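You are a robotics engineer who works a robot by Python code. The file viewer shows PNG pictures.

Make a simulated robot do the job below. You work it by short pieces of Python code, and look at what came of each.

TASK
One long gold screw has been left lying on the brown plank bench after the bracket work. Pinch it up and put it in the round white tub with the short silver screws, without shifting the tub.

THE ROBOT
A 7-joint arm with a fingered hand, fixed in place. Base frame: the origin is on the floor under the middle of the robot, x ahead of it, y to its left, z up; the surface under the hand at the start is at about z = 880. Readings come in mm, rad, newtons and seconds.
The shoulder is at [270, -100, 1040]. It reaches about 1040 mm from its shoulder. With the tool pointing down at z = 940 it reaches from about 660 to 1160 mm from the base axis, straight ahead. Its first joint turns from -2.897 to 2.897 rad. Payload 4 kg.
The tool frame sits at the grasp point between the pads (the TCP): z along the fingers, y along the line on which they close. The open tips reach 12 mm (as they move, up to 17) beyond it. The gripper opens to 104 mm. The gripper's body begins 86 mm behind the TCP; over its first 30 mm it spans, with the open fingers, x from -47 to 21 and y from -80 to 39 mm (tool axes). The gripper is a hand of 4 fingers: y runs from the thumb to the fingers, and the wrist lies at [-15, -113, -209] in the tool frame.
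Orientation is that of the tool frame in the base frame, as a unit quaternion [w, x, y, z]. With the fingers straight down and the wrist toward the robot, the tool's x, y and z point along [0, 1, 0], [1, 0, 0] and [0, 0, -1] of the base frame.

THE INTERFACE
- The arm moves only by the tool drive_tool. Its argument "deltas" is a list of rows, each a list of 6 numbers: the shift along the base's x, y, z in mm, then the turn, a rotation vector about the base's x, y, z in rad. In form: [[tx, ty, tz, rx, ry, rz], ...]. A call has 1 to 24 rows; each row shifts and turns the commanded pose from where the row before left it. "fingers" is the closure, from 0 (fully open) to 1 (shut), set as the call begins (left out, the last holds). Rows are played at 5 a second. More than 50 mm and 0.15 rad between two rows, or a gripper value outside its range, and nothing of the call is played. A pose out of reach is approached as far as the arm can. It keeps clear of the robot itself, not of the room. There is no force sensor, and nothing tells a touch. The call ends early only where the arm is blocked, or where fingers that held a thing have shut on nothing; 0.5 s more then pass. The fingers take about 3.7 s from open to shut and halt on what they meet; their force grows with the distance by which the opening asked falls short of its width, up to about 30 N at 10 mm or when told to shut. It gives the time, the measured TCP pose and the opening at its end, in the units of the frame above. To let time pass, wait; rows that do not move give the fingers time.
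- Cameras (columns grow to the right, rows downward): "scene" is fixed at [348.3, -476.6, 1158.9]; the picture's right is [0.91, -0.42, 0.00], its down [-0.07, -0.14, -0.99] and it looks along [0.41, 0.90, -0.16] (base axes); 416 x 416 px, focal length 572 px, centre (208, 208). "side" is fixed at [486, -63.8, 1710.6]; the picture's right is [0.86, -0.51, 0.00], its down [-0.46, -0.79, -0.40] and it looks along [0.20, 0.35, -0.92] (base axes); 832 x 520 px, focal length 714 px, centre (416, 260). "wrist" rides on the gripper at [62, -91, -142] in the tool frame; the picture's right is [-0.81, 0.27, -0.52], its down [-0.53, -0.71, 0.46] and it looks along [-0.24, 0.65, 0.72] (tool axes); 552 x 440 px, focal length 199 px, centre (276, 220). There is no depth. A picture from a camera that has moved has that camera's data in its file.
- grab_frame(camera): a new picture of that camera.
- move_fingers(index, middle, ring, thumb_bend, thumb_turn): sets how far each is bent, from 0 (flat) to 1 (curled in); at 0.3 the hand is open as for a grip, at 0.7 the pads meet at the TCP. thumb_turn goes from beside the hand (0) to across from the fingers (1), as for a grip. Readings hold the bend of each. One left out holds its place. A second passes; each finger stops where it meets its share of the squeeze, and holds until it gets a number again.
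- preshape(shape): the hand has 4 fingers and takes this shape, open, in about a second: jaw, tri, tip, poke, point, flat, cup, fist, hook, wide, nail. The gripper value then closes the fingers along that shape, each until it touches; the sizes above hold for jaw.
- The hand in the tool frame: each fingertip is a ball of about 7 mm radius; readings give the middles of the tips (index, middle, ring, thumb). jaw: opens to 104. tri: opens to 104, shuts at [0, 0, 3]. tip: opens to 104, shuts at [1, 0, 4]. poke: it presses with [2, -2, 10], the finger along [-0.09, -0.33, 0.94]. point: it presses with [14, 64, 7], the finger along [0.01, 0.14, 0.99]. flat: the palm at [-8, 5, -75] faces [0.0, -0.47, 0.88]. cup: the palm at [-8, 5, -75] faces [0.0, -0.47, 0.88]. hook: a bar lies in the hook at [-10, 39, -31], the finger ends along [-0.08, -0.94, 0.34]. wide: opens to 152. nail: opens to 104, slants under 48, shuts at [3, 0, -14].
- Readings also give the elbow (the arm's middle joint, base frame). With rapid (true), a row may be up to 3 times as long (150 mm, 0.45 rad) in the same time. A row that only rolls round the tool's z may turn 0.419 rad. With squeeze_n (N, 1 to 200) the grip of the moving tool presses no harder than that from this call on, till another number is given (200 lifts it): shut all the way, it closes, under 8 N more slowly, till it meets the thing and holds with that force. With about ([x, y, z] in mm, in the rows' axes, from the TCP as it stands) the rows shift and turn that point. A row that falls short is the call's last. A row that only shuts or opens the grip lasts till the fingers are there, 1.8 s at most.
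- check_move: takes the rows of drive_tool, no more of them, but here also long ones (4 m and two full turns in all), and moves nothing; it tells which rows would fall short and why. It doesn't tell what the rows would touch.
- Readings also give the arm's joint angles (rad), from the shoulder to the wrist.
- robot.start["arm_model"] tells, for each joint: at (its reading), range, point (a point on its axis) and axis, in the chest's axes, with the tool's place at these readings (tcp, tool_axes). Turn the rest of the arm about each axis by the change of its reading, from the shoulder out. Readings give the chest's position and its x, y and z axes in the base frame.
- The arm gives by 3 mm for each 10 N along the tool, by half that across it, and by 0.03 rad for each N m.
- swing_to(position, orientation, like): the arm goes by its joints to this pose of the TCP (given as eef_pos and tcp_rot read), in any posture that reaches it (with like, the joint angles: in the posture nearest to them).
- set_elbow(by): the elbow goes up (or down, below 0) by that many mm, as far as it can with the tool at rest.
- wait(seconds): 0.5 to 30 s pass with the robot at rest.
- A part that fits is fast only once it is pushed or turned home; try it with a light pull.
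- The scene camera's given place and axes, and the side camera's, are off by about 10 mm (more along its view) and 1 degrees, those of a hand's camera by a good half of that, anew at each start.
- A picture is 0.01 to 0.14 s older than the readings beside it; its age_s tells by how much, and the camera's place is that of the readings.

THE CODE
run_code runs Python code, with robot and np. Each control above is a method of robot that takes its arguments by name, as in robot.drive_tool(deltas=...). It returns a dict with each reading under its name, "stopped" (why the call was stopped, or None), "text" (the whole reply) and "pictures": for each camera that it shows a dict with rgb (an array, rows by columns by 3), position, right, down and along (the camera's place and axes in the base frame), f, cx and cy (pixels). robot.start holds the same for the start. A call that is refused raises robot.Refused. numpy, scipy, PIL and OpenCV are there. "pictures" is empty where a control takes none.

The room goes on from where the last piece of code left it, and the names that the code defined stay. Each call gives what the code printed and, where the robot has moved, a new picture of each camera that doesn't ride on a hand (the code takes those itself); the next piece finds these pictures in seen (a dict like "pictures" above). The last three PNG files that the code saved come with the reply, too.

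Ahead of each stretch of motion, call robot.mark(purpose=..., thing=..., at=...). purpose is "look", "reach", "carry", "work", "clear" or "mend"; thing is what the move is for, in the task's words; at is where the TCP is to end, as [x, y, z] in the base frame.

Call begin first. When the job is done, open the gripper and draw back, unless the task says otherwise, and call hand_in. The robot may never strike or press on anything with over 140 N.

Request:
begin()

```text
The code runs in /workdir/runs/start0.
t: 0.0
eef_pos: [482.1, 314.8, 1191.2]
tcp_rot: [0.0, 0.707, 0.707, 0.0]
finger_gap: 103.8
shape: jaw
bend: [0.3, 0.3, 0.3, 0.3, 0.97]
fingertips: [[5.8, 58.6, 3.5], [-12.2, 59.1, 3.9], [-28.2, 59.1, 0.9], [-0.1, -58.3, 1.4]]
joint angles: [-1.33, -0.003, 0.003, 1.845, -0.675, 1.213, 1.55]
elbow: [278.8, -63.0, 1464.8]
chest position: [271.2, -0.9, 1039.5]
chest axes: [[1.0, -0.0002, -0.0013], [0.0002, 1.0, 0.0001], [0.0013, -0.0001, 1.0]]
at 0 s; pictures: scene, side
```

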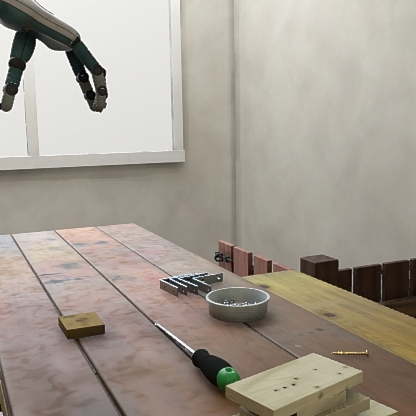

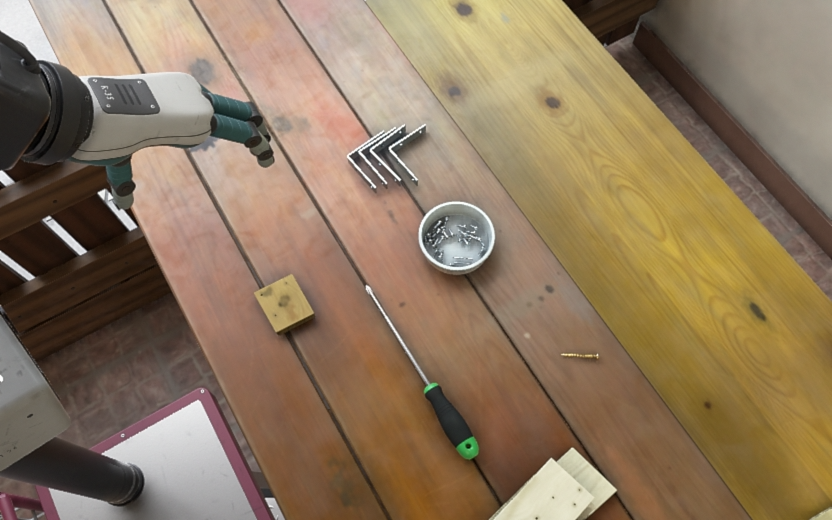

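```python
from PIL import Image
import json
S=robot.start
print(S.keys())
for k,v in S['pictures'].items():
    print(k,{a:b for a,b in v.items() if a!='rgb'})
print(S['arm_model'])
def crop(p,box,s,name):
    im=Image.fromarray(np.asarray(p['rgb']).astype(np.uint8)).crop(box)
    im=im.resize((im.width*s,im.height*s),Image.BICUBIC); im.save(name)
crop(S['pictures']['side'],(550,335,620,380),12,'a.png')
crop(S['pictures']['scene'],(320,335,390,370),12,'b.png')
w=robot.grab_frame(camera='wrist')
print(w.keys())
pw=w['pictures']['wrist']
Image.fromarray(pw['rgb']).save('c.png')
print({a:b for a,b in pw.items() if a!='rgb'})
```

```text
dict_keys(['stopped', 'text', 't', 'eef_pos', 'tcp_rot', 'finger_gap', 'shape', 'bend', 'fingertips', 'joint angles', 'elbow', 'chest position', 'chest axes', 'pictures', 'arm_model'])
scene {'position': array([ 348.3, -476.6, 1158.9]), 'right': array([ 0.9076, -0.4198,  0.    ]), 'down': array([-0.0651, -0.1408, -0.9879]), 'along': array([ 0.4147,  0.8966, -0.1551]), 'f': 571.5, 'cx': 208.0, 'cy': 208.0, 'age_s': 0.028}
wrist {'position': array([ 392.8,  377.7, 1334.5]), 'right': array([ 0.275 , -0.8104,  0.5172]), 'down': array([-0.7137, -0.5326, -0.455 ]), 'along': array([ 0.6442, -0.2441, -0.7249]), 'f': 198.8, 'cx': 276.0, 'cy': 220.0, 'age_s': 0.042}
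side {'position': array([ 486. ,  -63.8, 1710.6]), 'right': array([ 0.8623, -0.5064,  0.    ]), 'down': array([-0.4635, -0.7893, -0.4027]), 'along': array([ 0.2039,  0.3472, -0.9153]), 'f': 714.3, 'cx': 416.0, 'cy': 260.0, 'age_s': 0.042}
{'at': [-1.33081, -0.00297, 0.00297, 1.84534, -0.67492, 1.21318, 1.55055], 'range': [[-2.86234, 2.86234], [-1.46608, 2.05949], [-2.56563, 2.56563], [0.03491, 2.56563], [-2.86234, 2.86234], [-2.00713, 2.00713], [-3.00197, 3.00197]], 'point': [[-1.2, -99.9, -142.9], [-1.4, -99.9, 1.1], [-1.7, -100.3, 128.3], [7.1, -62.2, 425.2], [36.8, 60.9, 431.5], [94.8, 300.4, 363.0], [137.0, 300.4, 307.2]], 'axis': [[0.0013, -0.0001, -1.0], [-0.9713, 0.2377, -0.0013], [-0.0021, -0.0028, 1.0], [-0.9721, 0.2347, -0.0013], [0.2265, 0.9364, -0.2679], [-0.7975, 0.0204, -0.603], [0.6031, -0.0002, -0.7977]], 'slides': [False, False, False, False, False, False, False], 'tcp': [208.6, 315.3, 154.0], 'tool_axes': [[0.0002, 1.0, -0.0001], [1.0, -0.0002, 0.0016], [0.0016, -0.0001, -1.0]]}
dict_keys(['stopped', 'text', 'taken', 'pictures'])
{'position': array([ 392.8,  377.7, 1334.5]), 'right': array([ 0.275 , -0.8104,  0.5172]), 'down': array([-0.7137, -0.5326, -0.455 ]), 'along': array([ 0.6442, -0.2441, -0.7249]), 'f': 198.8, 'cx': 276.0, 'cy': 220.0, 'age_s': 0.042}
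at 0 s; pictures: a.png, b.png, c.png
```

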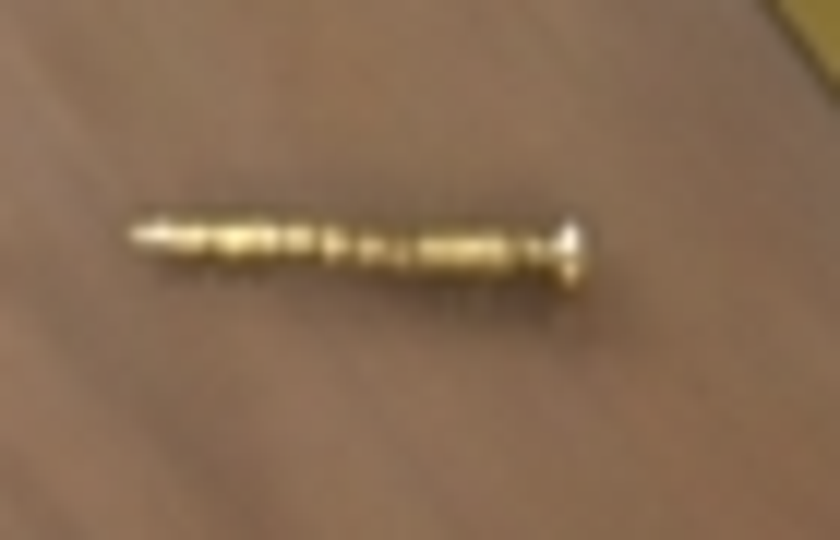

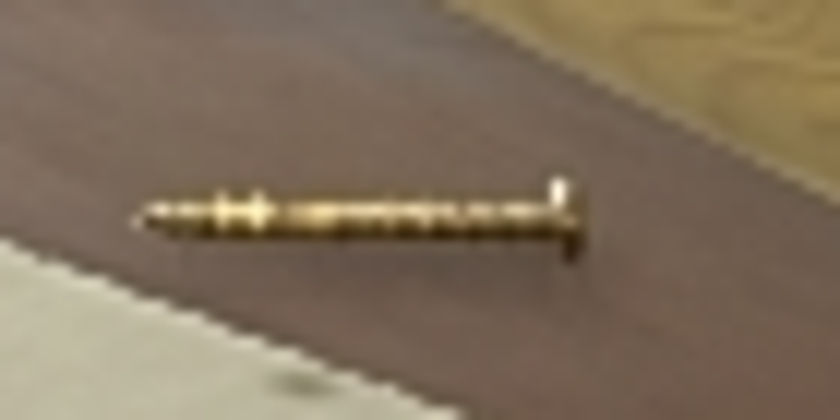

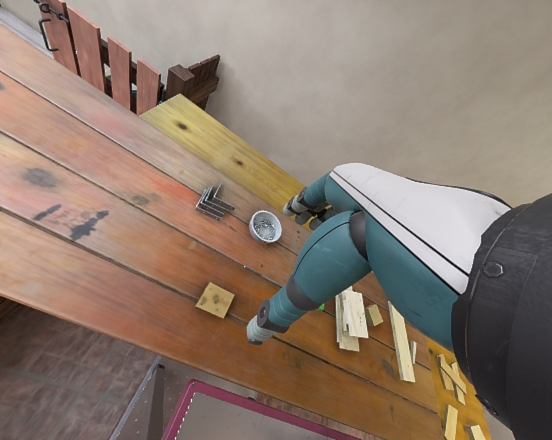

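```python
P=S['pictures']
def ray(p,u,v):
    d=p['along']+p['right']*(u-p['cx'])/p['f']+p['down']*(v-p['cy'])/p['f']
    return np.array(p['position'],float),d/np.linalg.norm(d)
def onz(p,u,v,z):
    o,d=ray(p,u,v); return o+d*(z-o[2])/d[2]
def tri(*rs):
    A=np.zeros((3,3));b=np.zeros(3)
    for o,d in rs:
        M=np.eye(3)-np.outer(d,d);A+=M;b+=M@o
    x=np.linalg.solve(A,b)
    return x,[float(np.linalg.norm(np.cross(x-o,d))) for o,d in rs]
def proj(p,x):
    r=np.array(x)-p['position'];z=r@p['along']
    return np.array([p['cx']+p['f']*(r@p['right'])/z,p['cy']+p['f']*(r@p['down'])/z])
np.set_printoptions(precision=1,suppress=True)
sd,sc=P['side'],P['scene']
for n,a,b in [('tip',(550+130/12,335+233/12),(320+135/12,335+220/12)),('head',(550+580/12,335+253/12),(320+578/12,335+220/12)),('tub',(456.5,236),(238,296.5)),('sdtip',(367,286),(155,324))]:
    print(n,tri(ray(sd,*a),ray(sc,*b)),onz(sd,*a,882),onz(sc,*b,882))
crop(sd,(330,110,530,300),5,'a.png')
crop(sc,(140,255,290,345),7,'b.png')
crop(pw,(180,170,420,390),4,'c.png')
```

```text
tip (array([759.2,  56.7, 877.6]), [0.19384269491423595, 0.19384269491410946]) [757.6  56.1 882. ] [753.   48.3 882. ]
head (array([795.3,  32. , 880.8]), [0.31068798759020305, 0.31068798759046873]) [795.1  31.7 882. ] [793.   29.8 882. ]
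tub (array([729.6, 246.4, 897.8]), [1.8860890922814406, 1.8860890922816345]) [732.6 253.2 882. ] [754.8 289.8 882. ]
sdtip (array([602.5, 254.1, 872.6]), [1.3465581810700802, 1.3465581810701823]) [599.9 250.9 882. ] [595.4 229.6 882. ]
at 0 s; pictures: a.png, b.png, c.png
```

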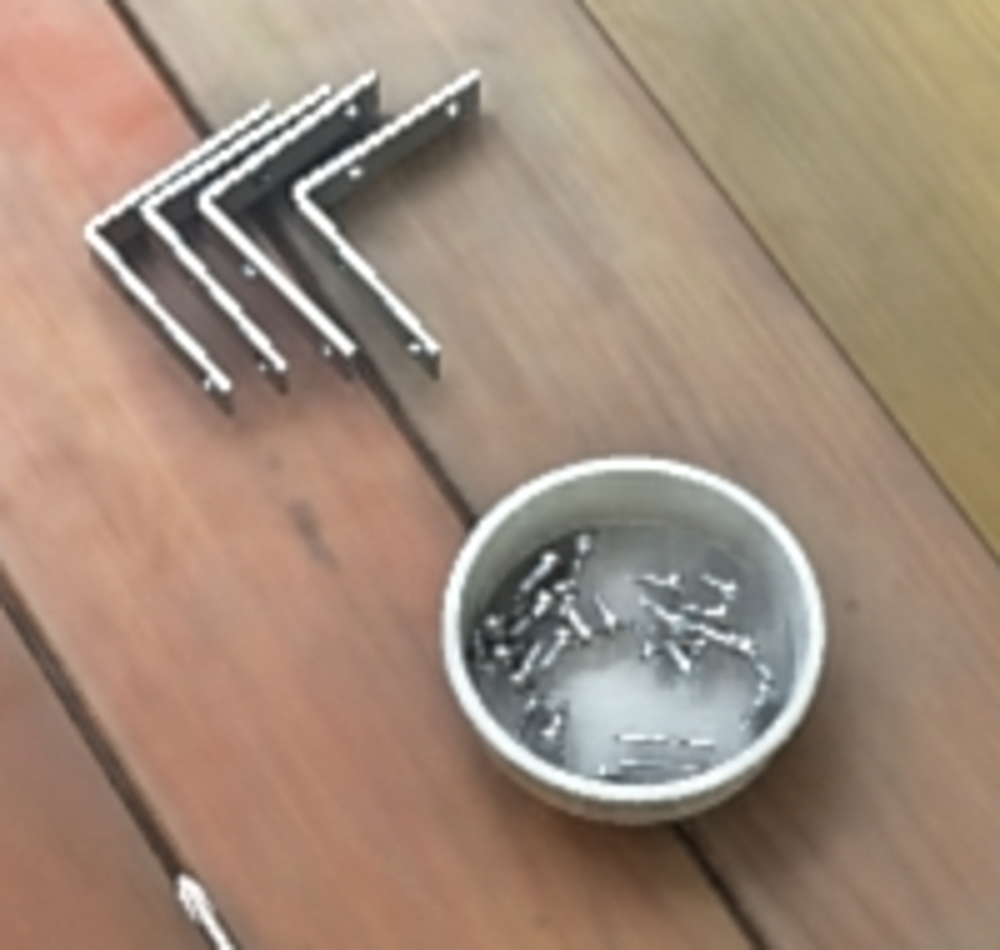

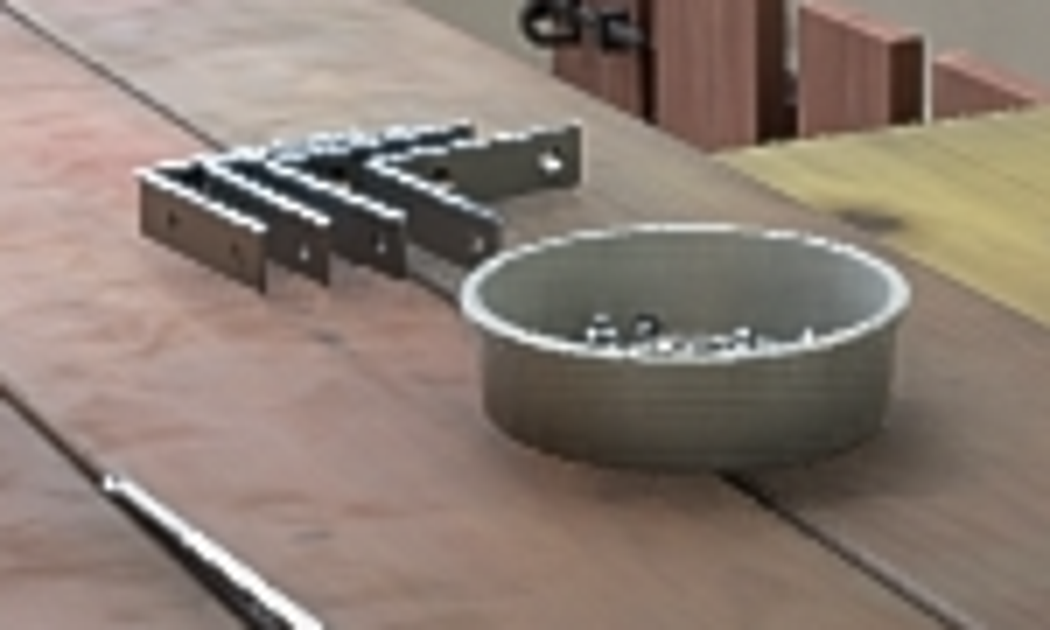

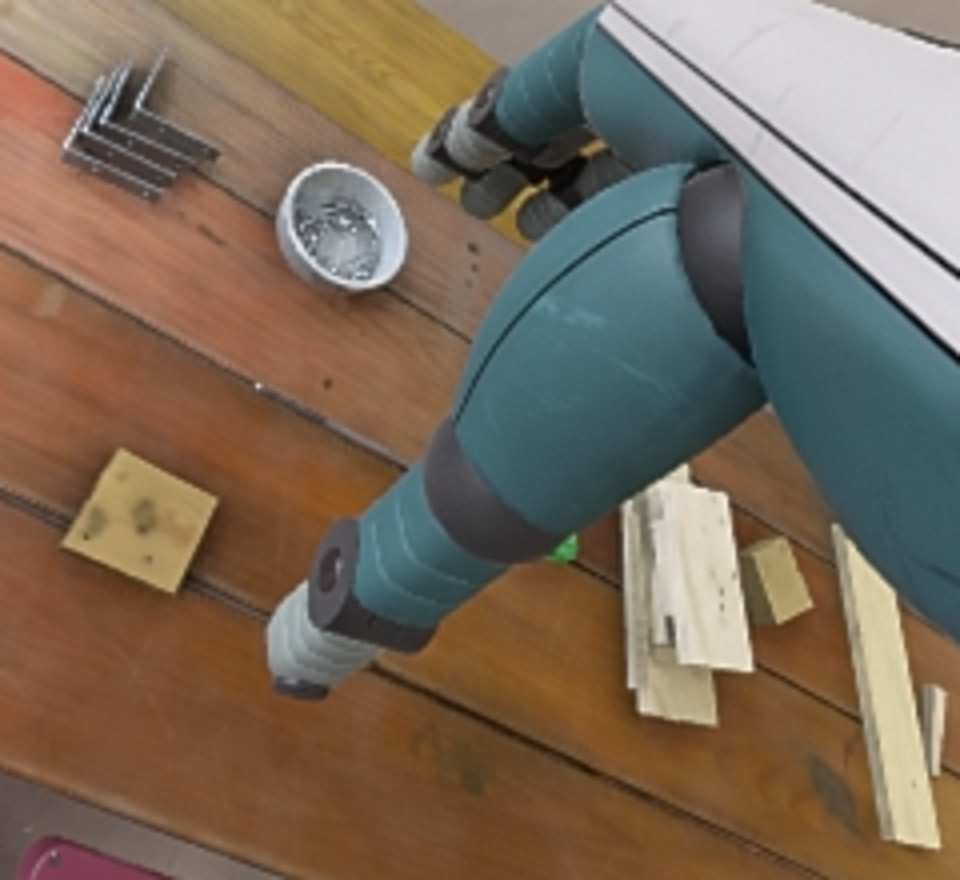

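```python
from scipy.spatial.transform import Rotation as Ro
def Rm(q): return Ro.from_quat([q[1],q[2],q[3],q[0]]).as_matrix()
def Rdown(a):
    c,s=np.cos(a),np.sin(a)
    return np.array([[-s,c,0],[c,s,0],[0,0,-1]]).T
def rows_to(st,pos,R,n,smooth=True):
    p0=np.array(st['eef_pos'],float);R0=Rm(st['tcp_rot'])
    rv=Ro.from_matrix(R@R0.T).as_rotvec();d=np.array(pos)-p0
    t=np.linspace(0,1,n+1); s=(1-np.cos(np.pi*t))/2 if smooth else t
    return [list(map(float,np.r_[d*k,rv*k])) for k in np.diff(s)]
ang=np.radians(56)
rows=rows_to(S,[779,42,975],Rdown(ang),18)
print(np.array(rows)[8])
print(robot.check_move(deltas=rows+[[0,0,-100,0,0,0],[0,0,80,0,0,0],[-48,204,0,0,0,0],[0,0,-55,0,0,0]])['text'])
for u,v in [(552,458),(573,448),(616,489),(593,496)]: print(onz(sd,u,v,920))
print(tri(ray(sd,552,458),ray(sc,313,353)),tri(ray(sd,593,496),ray(sc,362,371)))
```

```text
[ 25.8 -23.7 -18.8   0.    0.    0.1]
every row is in reach
fingertips at the last pose, as now bent (base frame): [[757.0, 298.0, 898.0], [772.0, 289.0, 897.0], [786.0, 280.0, 901.0], [697.0, 198.0, 899.0]]
[670.5 -39.2 920. ]
[696.1 -42.  920. ]
[710.6 -99.9 920. ]
[685.4 -93.3 920. ]
(array([666.1, -38.7, 932. ]), [1.759007066226784, 1.7590070662267352]) (array([681.2, -92.1, 932.8]), [1.1660068985461056, 1.166006898546117])
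at 0 s; pictures: scene, side
```

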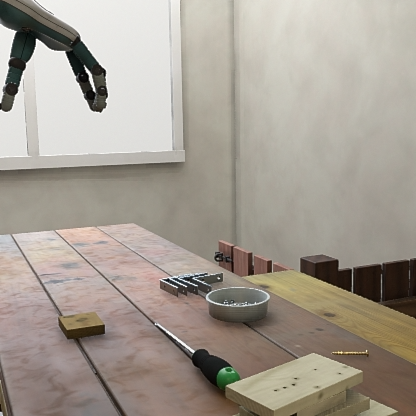

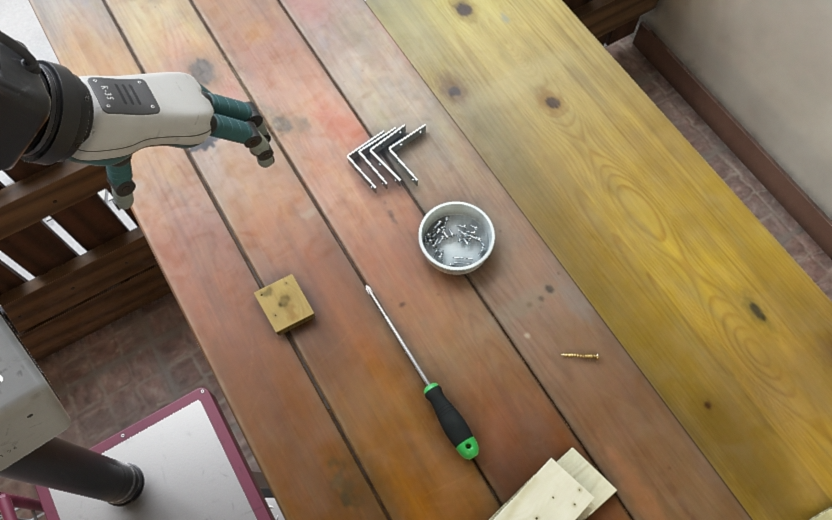

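```python
robot.mark(purpose="reach",thing="long gold screw",at=[779,42,875])
r0=robot.preshape(shape='nail')
print(r0['text'])
w0=robot.grab_frame(camera='wrist')['pictures']['wrist']
r1=robot.drive_tool(deltas=rows_to(r0,[780,41,950],Rdown(ang),18),fingers=0.81)
print(r1['text'])
w1=robot.grab_frame(camera='wrist')['pictures']['wrist']
crop(w1,(0,0,552,440),2,'c.png')
```

```text
t: 0.9
eef_pos: [482.2, 315.2, 1191.1]
tcp_rot: [0.0, 0.707, 0.707, 0.0]
finger_gap: 102.9
shape: nail
bend: [0.31, 0.9, 0.92, 0.3, 0.97]
fingertips: [[0.7, 57.9, 3.1], [-9.2, -4.0, -42.3], [-24.8, -7.0, -49.9], [-0.1, -58.3, 1.4]]
joint angles: [-1.33, -0.002, 0.003, 1.845, -0.674, 1.213, 1.55]
elbow: [278.8, -63.0, 1464.8]
chest position: [271.2, -0.8, 1039.5]
chest axes: [[1.0, 0.0, -0.0013], [0.0, 1.0, 0.0001], [0.0013, -0.0001, 1.0]]
t: 5.8
eef_pos: [779.1, 40.6, 951.0]
tcp_rot: [0.0, 0.295, 0.956, 0.001]
finger_gap: 19.5
shape: nail
bend: [0.72, 0.93, 0.95, 0.5, 1.0]
fingertips: [[2.8, 17.4, -13.7], [-9.1, -4.4, -46.8], [-25.0, -6.9, -54.7], [1.7, -17.5, -15.5]]
joint angles: [-0.572, 0.408, -0.586, 2.089, 1.319, 0.74, -1.958]
elbow: [450.3, -10.2, 1416.9]
joints allow a turn about the tool's z of: [0.873, -3.142]
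chest position: [271.6, -1.2, 1039.4]
chest axes: [[1.0, 0.0, -0.0017], [0.0, 1.0, 0.0005], [0.0017, -0.0005, 1.0]]
at 6 s; pictures: scene, side, c.png
```

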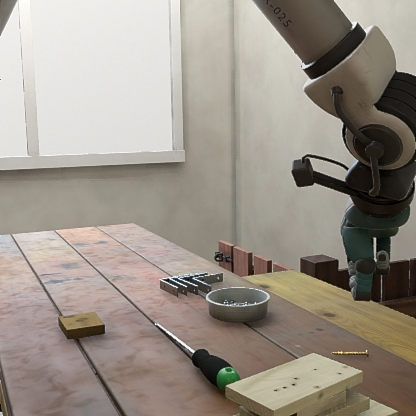

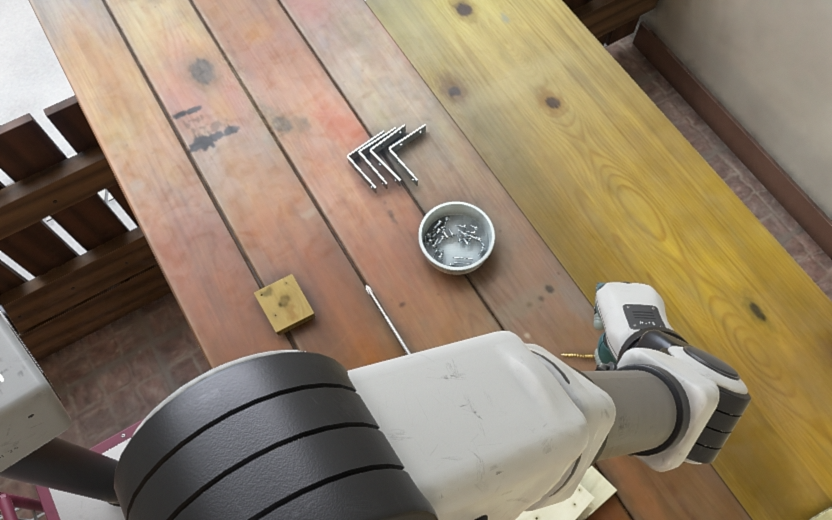

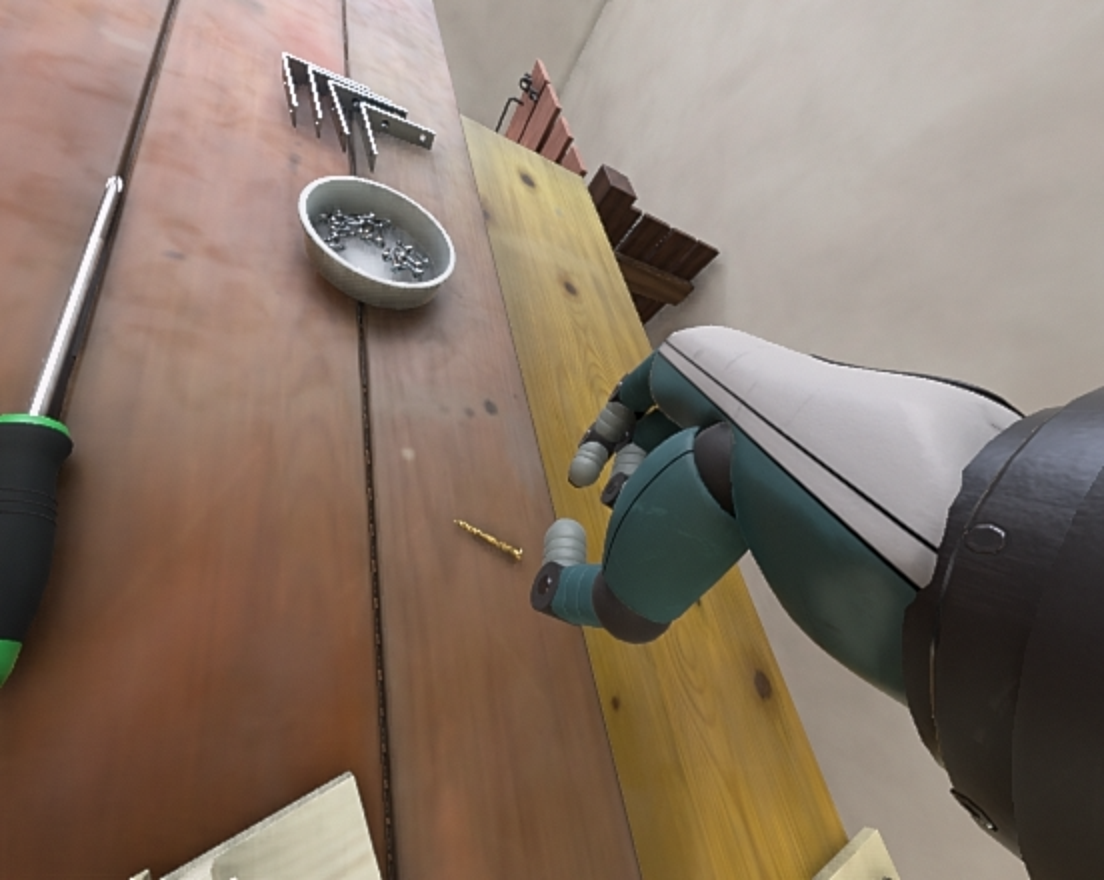

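```python
print({a:b for a,b in w1.items() if a!='rgb'})
def tips(st):
    return np.array(st['eef_pos'])+np.array(st['fingertips'])@Rm(st['tcp_rot']).T
T=tips(r1);print(T)
for t in T[[0,3]]: print(proj(w1,t),proj(sc,t),proj(sd,t))
T0=tips(S)
for t in T0: print('start',proj(pw,t),proj(sc,t),proj(sd,t))
sc1,sd1=seen['scene'],seen['side']
crop(w1,(190,180,330,310),8,'a.png')
crop(sc1,(320,240,416,370),8,'b.png')
crop(w1,(40,10,310,170),4,'c.png')
```

```text
{'position': array([ 678.1,    0.4, 1094.8]), 'right': array([ 0.8, -0.2,  0.5]), 'down': array([ 0. , -0.9, -0.5]), 'along': array([ 0.6,  0.4, -0.7]), 'f': 198.8, 'cx': 276.0, 'cy': 220.0, 'age_s': 0.017}
[[ 786.6   56.5  964.7]
 [ 784.1   31.7  997.8]
 [ 795.8   20.7 1005.7]
 [ 767.8   27.1  966.5]]
[286.2 235.3] [352.1 281.1] [596.2 320.1]
[277.8 269.5] [355.6 288.1] [598.7 350.3]
start [286.2 212.3] [92.2 97.2] [247.  124.5]
start [299. 221.] [95.8 97. ] [256.4 139.6]
start [311.8 227.3] [98.6 94.3] [263.7 151.4]
start [254.4 329.5] [ 3.3 94. ] [121.7 187.8]
at 6 s; pictures: a.png, b.png, c.png
```

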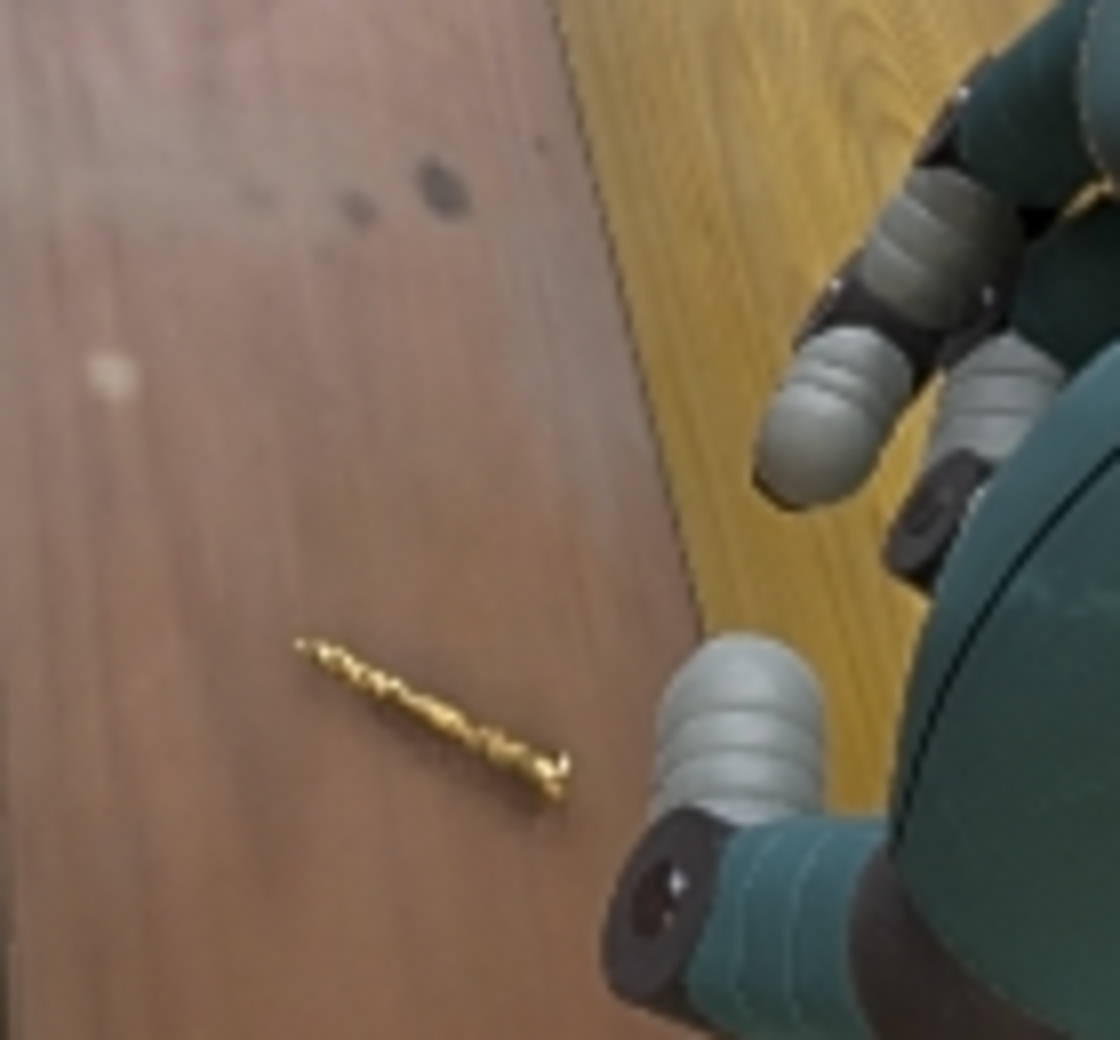

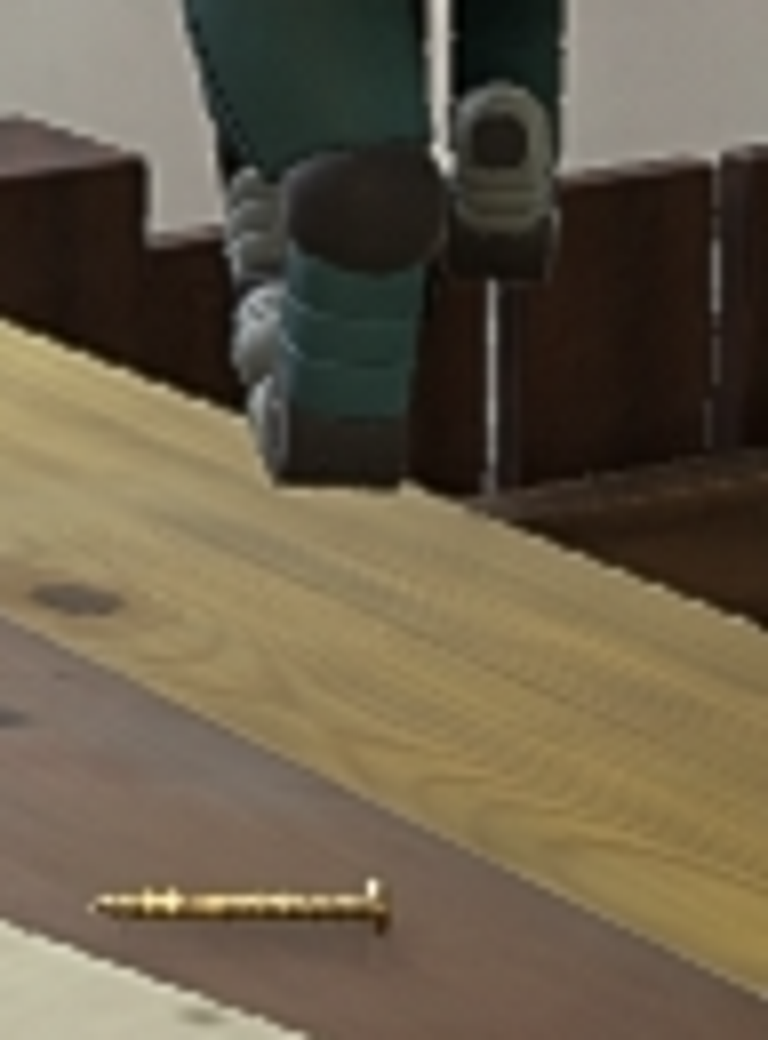

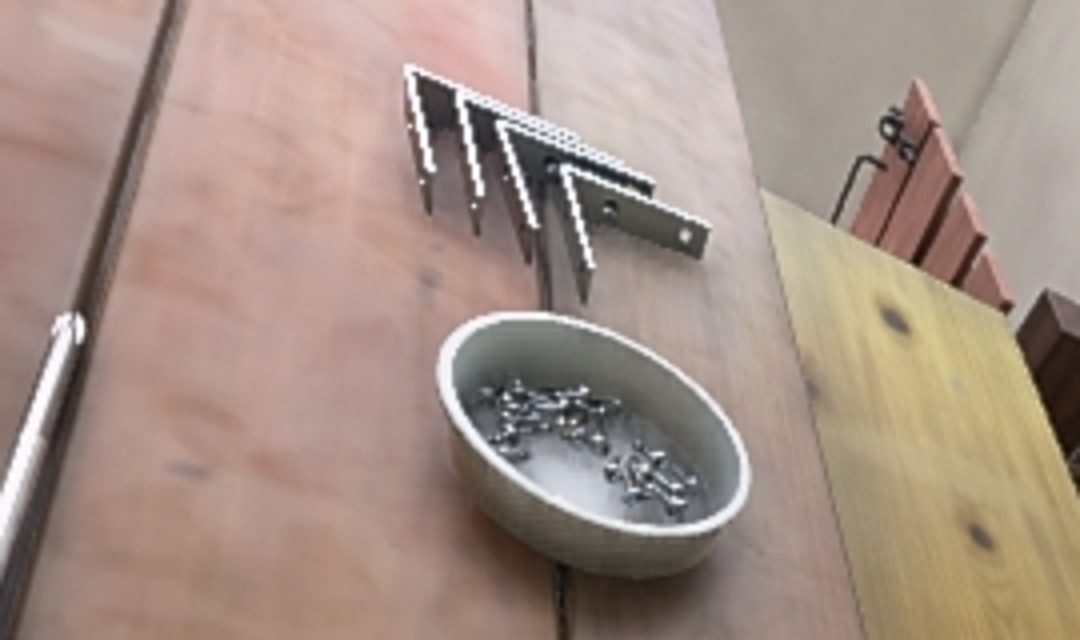

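```python
import cv2
from scipy.optimize import least_squares
def blob(p,u,v,r=6,sign=-1):
    g=p['rgb'].astype(float)[...,:2].mean(2); g=cv2.GaussianBlur(g,(0,0),0.8)
    u0,v0=int(u),int(v);a=g[max(v0-r,0):v0+r+1,u0-r:u0+r+1]
    a=sign*(a-np.median(np.r_[a[0],a[-1],a[:,0],a[:,-1]]));a=np.clip(a-0.5*a.max(),0,None)
    yy,xx=np.mgrid[max(v0-r,0):v0+r+1,u0-r:u0+r+1]
    return (float((a*xx).sum()/a.sum()+.5),float((a*yy).sum()/a.sum()+.5))
V={'sd':(sd,'sd'),'sc':(sc,'sc'),'pw':(pw,'w'),'w1':(w1,'w')}
F={
'A':{'w1':blob(w1,245,204),'sd':blob(sd,549,288),'sc':blob(sc,329,314,8),'pw':blob(pw,298,231,2)},
'B':{'w1':blob(w1,234,206,4),'sd':blob(sd,541,299,4),'pw':blob(pw,298,236,2)},
'L':{'w1':blob(w1,204,227,6,1),'sd':blob(sd,527,336,5,1)},
'K1':{'w1':blob(w1,264,90),'sd':blob(sd,464,9,9),'pw':blob(pw,183,127,5)},
'K2':{'w1':blob(w1,285,144),'sd':blob(sd,552,102,10),'pw':blob(pw,238,162,5)},
'K3':{'w1':blob(w1,381,342,9),'sd':blob(sd,757,311,12)},
'K4':{'w1':blob(w1,308,351),'sd':blob(sd,708,405)},
'C':{'w1':blob(w1,87,127,7),'sd':blob(sd,402,304,5),'pw':blob(pw,262,266,3)},
'hole':{'w1':(40+685/4,10+235/4),'sd':(330+452/5,110+108/5),'sc':(140+550/7,255+160/7)},
'brc':{'w1':(40+408/4,10+66/4),'sd':(330+88/5,110+232/5),'sc':(140+139/7,255+174/7)},
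'tip':{'w1':(190+295/8,180+641/8),'sd':(550+130/12,335+233/12),'sc':(320+135/12,335+220/12)},
'head':{'w1':(190+563/8,180+777/8),'sd':(550+578/12,335+253/12),'sc':(320+575/12,335+220/12)},
}
flat=['A','B','L','K1','K2','K3','K4','C']
for k,f in F.items(): print(k,tri(*[ray(V[c][0],*uv) for c,uv in f.items()]))
crop(pw,(235,185,335,355),6,'a.png');crop(sd,(100,90,290,220),6,'b.png');crop(sc,(0,50,130,125),8,'c.png')
```

```text
A (array([799.9, 134.6, 888.2]), [4.680818601577713, 8.514901408541823, 13.176778252612198, 6.482251958270255])
B (array([780.8, 130.9, 884.6]), [1.509252876362905, 5.743068956564002, 4.596028288843244])
L (array([730.8,  91.7, 905.8]), [1.8845848786046229, 1.8845848786043387])
K1 (array([994.9, 645.8, 794.6]), [3.0449120152252034, 9.73361687458614, 7.927044708165878])
K2 (array([1015.6,  416.5,  790.7]), [1.6225219447366224, 8.474132850182302, 7.052271672768334])
K3 (array([959.6, -47.8, 912.7]), [28.493234621233345, 28.493234621233512])
K4 (array([922.4, -80.5, 772.7]), [3.168686434136544, 3.1686864341364593])
C (array([629.2, 213. , 883. ]), [3.05847249180163, 6.903428829652768, 4.298218614936284])
hole (array([775.1, 412.1, 887.4]), [10.776145844402787, 3.2804199315536575, 9.83410400307667])
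brc (array([669.1, 423.7, 894.4]), [11.584834964281507, 3.5895120421915196, 10.502922081646574])
tip (array([761.4,  59.9, 876.7]), [3.9430724645718653, 3.4530722795328455, 0.7672386513854045])
head (array([797.7,  35.2, 879.9]), [4.089552184264972, 3.565007016830216, 0.9134633787539158])
at 6 s; pictures: a.png, b.png, c.png
```

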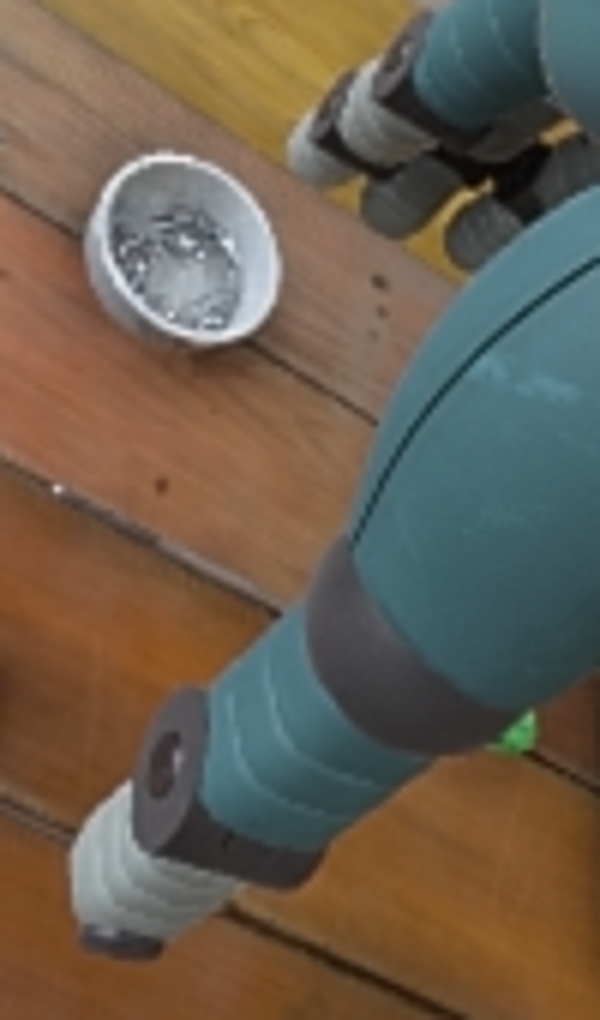

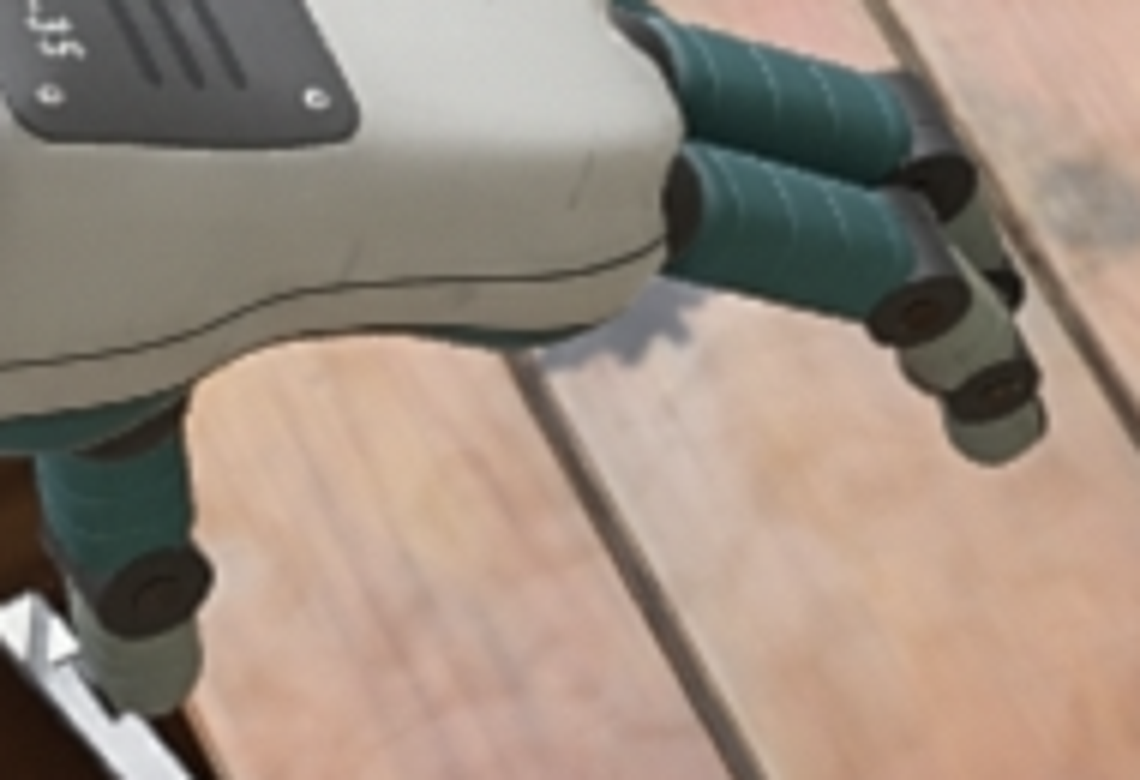

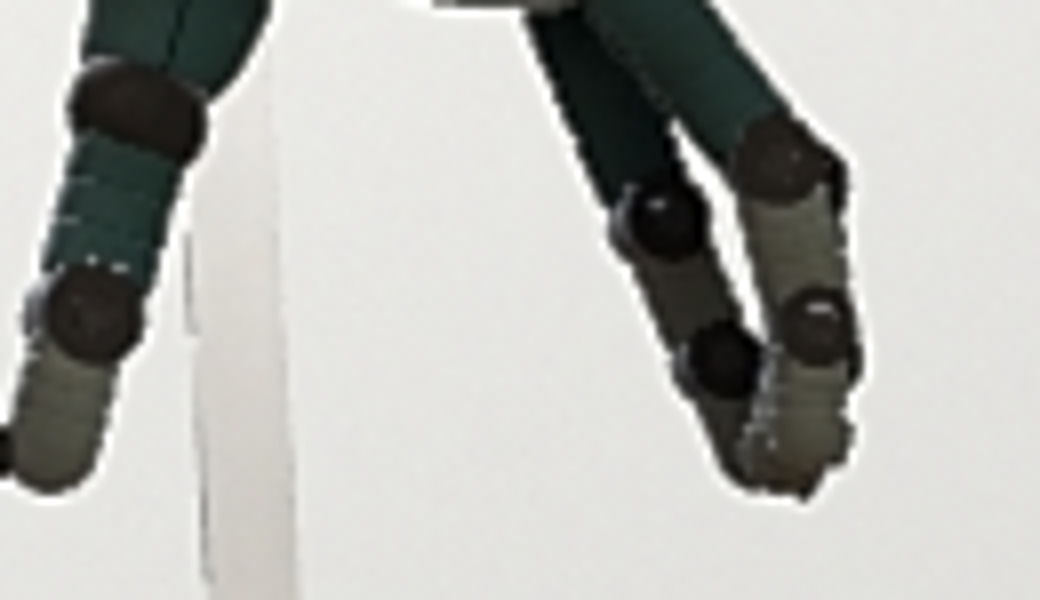

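```python
F.pop('K3',None)
planes={'A':0,'B':0,'L':0,'C':0,'K1':1,'K2':1,'K4':1}
known=[('w1',T[0],(291.9,236.5),.8),('w1',T[3],(282.8,269.2),.8),
('pw',T0[0],(235+322/6,185+152/6),1.2),('pw',T0[1],(235+396/6,185+205/6),1.2),('pw',T0[2],(235+478/6,185+238/6),1.2),('pw',T0[3],(235+125/6,185+880/6),2),
('sd',T0[2],(100+993/6,90+418/6),1.5),('sd',T0[3],(100+148/6,90+665/6),1.5),
('sc',T0[3],(53/8,50+450/8),1),('sc',T0[2],(808/8,50+432/8),1.5),('sc',T0[0],(762/8,50+452/8),1.5),
('sc',T[0],(320+280/8,240+345/8),2)]
def adj(p,x):
    B=np.array([p['right'],p['down'],p['along']]).T
    B2=B@Ro.from_rotvec(x[3:6]).as_matrix()
    q=dict(p);q['position']=p['position']+B@x[:3];q['right'],q['down'],q['along']=B2.T
    return q
ix={'w':0,'sd':6,'sc':12}
def solve():
    names=list(F)
    x0=np.r_[np.zeros(18),878,790,np.concatenate([tri(*[ray(V[c][0],*uv) for c,uv in F[k].items()])[0] for k in names])]
    def res(x):
        C={k:adj(p,x[ix[t]:ix[t]+6]) for k,(p,t) in V.items()}
        r=list(x[0:3]/4)+list(x[3:6]/.008)
        for o in (6,12): r+=list(x[o:o+3]/[7,7,12])+list(x[o+3:o+6]/.013)
        for i,k in enumerate(names):
            X=x[20+3*i:23+3*i]
            for c,uv in F[k].items(): r+=list((proj(C[c],X)-uv)/.6)
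            if k in planes: r.append((X[2]-x[18+planes[k]])/.7)
            if k=='tip': r.append((X[2]-x[18]-1.5)/1)
            if k=='head': r.append((X[2]-x[18]-4.2)/1)
        for c,X,uv,s in known: r+=list((proj(C[c],X)-uv)/s)
        return np.array(r)
    o=least_squares(res,x0,loss='soft_l1',f_scale=2,x_scale='jac');x=o.x
    sg=np.sqrt(np.diag(np.linalg.inv(o.jac.T@o.jac)))
    C={k:adj(p,x[ix[t]:ix[t]+6]) for k,(p,t) in V.items()}
    print('cost',o.cost,'z',x[18:20],sg[18:20])
    for t,i in ix.items(): print(t,x[i:i+3],np.degrees(x[i+3:i+6]))
    X={k:x[20+3*i:23+3*i] for i,k in enumerate(names)}
    for i,k in enumerate(names): print(k,X[k],sg[20+3*i:23+3*i],{c:proj(C[c],X[k])-uv for c,uv in F[k].items()})
    for c,Y,uv,s in known: print(c,proj(C[c],Y)-uv)
    return x,C,X
x,C,X=solve()
d=X['head']-X['tip'];print(np.linalg.norm(d),np.degrees(np.arctan2(d[1],d[0])),(X['head']+X['tip'])/2)
print('tub',tri(ray(C['sd'],456.7,235.5),ray(C['sc'],238,297)))
```

```text
cost 86.67835620958114 z [879.3 779.7] [1.6 2.9]
w [-3.8 -1.7  1.9] [-0.7  0.  -0.2]
sd [ 1.7 -4.5 -3.1] [ 0.2 -0.3  0.6]
sc [ 3.1 -0.3 -8. ] [ 0.6 -0.5  1. ]
A [796.7 138.7 880. ] [1.1 1.  1.8] {'w1': array([ 0.7, -0. ]), 'sd': array([ 0.6, -0.3]), 'sc': array([-8.6, 13.6]), 'pw': array([0.3, 0.1])}
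B [779.8 133.6 879.3] [1.  1.  1.7] {'w1': array([-0. , -0.1]), 'sd': array([0.1, 0.1]), 'pw': array([-0.3, -0. ])}
L [737.4 103.2 879.3] [1.  0.9 1.8] {'w1': array([0.1, 0. ]), 'sd': array([-0.1,  0. ])}
K1 [1002.9  655.1  779.7] [2.5 2.9 2.9] {'w1': array([-0.1,  0.1]), 'sd': array([-0. ,  0.1]), 'pw': array([ 0. , -0.2])}
K2 [1019.9  420.2  779.7] [2.  2.1 2.9] {'w1': array([0.1, 0.1]), 'sd': array([-0.1,  0. ]), 'pw': array([ 0.1, -0.1])}
K4 [915.2 -77.9 779.7] [2.2 1.1 2.9] {'w1': array([ 0.1, -0. ]), 'sd': array([-0.1,  0. ])}
C [628.  216.6 879. ] [0.9 1.2 1.6] {'w1': array([-0.4, -0. ]), 'sd': array([ 0.6, -0.3]), 'pw': array([-0.1, -0.2])}
hole [775.4 419.7 887.5] [1.2 2.  2.2] {'w1': array([0.2, 0.2]), 'sd': array([-0.2,  0.1]), 'sc': array([-0.1, -0.2])}
brc [668.7 432.2 895.1] [1.  1.9 2. ] {'w1': array([-0.2,  0.3]), 'sd': array([-0.3, -0. ]), 'sc': array([ 0.3, -0.4])}
tip [758.2  62.1 880.3] [1.1 0.8 1.8] {'w1': array([-0.2, -0.3]), 'sd': array([-0. ,  0.3]), 'sc': array([ 0.5, -0.3])}
head [794.5  37.5 882.9] [1.3 0.8 1.8] {'w1': array([-0.4,  0. ]), 'sd': array([-0.3,  0. ]), 'sc': array([ 0.7, -0.5])}
w1 [-1.3 -1.6]
w1 [-0.2  0.4]
pw [1.2 1. ]
pw [1.7 0.9]
pw [0.8 1.8]
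pw [ 3.5 -1.7]
sd [-0.4  1.5]
sd [-0.1 -1.8]
sc [ 0.3 -0.4]
sc [-0.4  0.3]
sc [-0.8  0.7]
sc [-0.5  1.3]
43.896235174777296 -34.23728359031171 [776.4  49.8 881.6]
tub (array([728.8, 253.1, 903.7]), [0.2699030164717759, 0.26990301647188014])
at 6 s; pictures: none, as the robot has not moved
```

```python
F['A'].pop('sc')
import io,contextlib
with contextlib.redirect_stdout(io.StringIO()): x,C,X=solve()
print(x[18],X['tip'],X['head'])
d=X['head']-X['tip'];ang=np.arctan2(d[1],d[0])+np.pi/2
G=X['tip']+0.56*d
Rg=Rdown(ang)
tg=G-Rg@np.array([2.4,0,0]);tg[2]=882
print(G,tg,np.degrees(ang))
# rows continue from the commanded pose
cmd={'eef_pos':np.array([780,41,950.]),'tcp_rot':r1['tcp_rot']}
robot.mark(purpose="reach",thing="long gold screw",at=[float(tg[0]),float(tg[1]),873])
r2=robot.drive_tool(deltas=rows_to(cmd,tg,Rg,7),fingers=0.85)
print(r2['text'])
w2=robot.grab_frame(camera='wrist')['pictures']['wrist']
sc2=robot.grab_frame(camera='scene')['pictures']['scene']
crop(w2,(230,200,330,300),10,'a.png');crop(sc2,(310,300,400,385),10,'b.png')
print(tips(r2))
```

```text
878.9041329771925 [758.3  62.2 880.5] [794.5  37.5 883.1]
[778.6  48.4 882. ] [780.6  47.  882. ] 55.716584775444296
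t: 7.5
eef_pos: [779.4, 46.6, 882.9]
tcp_rot: [0.0, 0.295, 0.956, 0.0]
finger_gap: 15.4
shape: nail
bend: [0.73, 0.93, 0.95, 0.5, 1.0]
fingertips: [[2.6, 14.5, -13.8], [-9.1, -4.4, -46.8], [-24.5, -6.8, -55.5], [3.4, -16.8, -15.5]]
joint angles: [-0.531, 0.538, -0.527, 2.124, 1.55, 0.726, -2.19]
elbow: [493.7, 9.9, 1386.9]
joints allow a turn about the tool's z of: [6.283, -3.316]
chest position: [271.7, -1.1, 1039.3]
chest axes: [[1.0, 0.0, -0.0018], [0.0, 1.0, 0.0004], [0.0018, -0.0004, 1.0]]
[[785.4  60.  896.7]
 [784.4  37.8 929.7]
 [795.8  27.2 938.4]
 [767.1  34.6 898.4]]
at 8 s; pictures: scene, side, a.png, b.png
```

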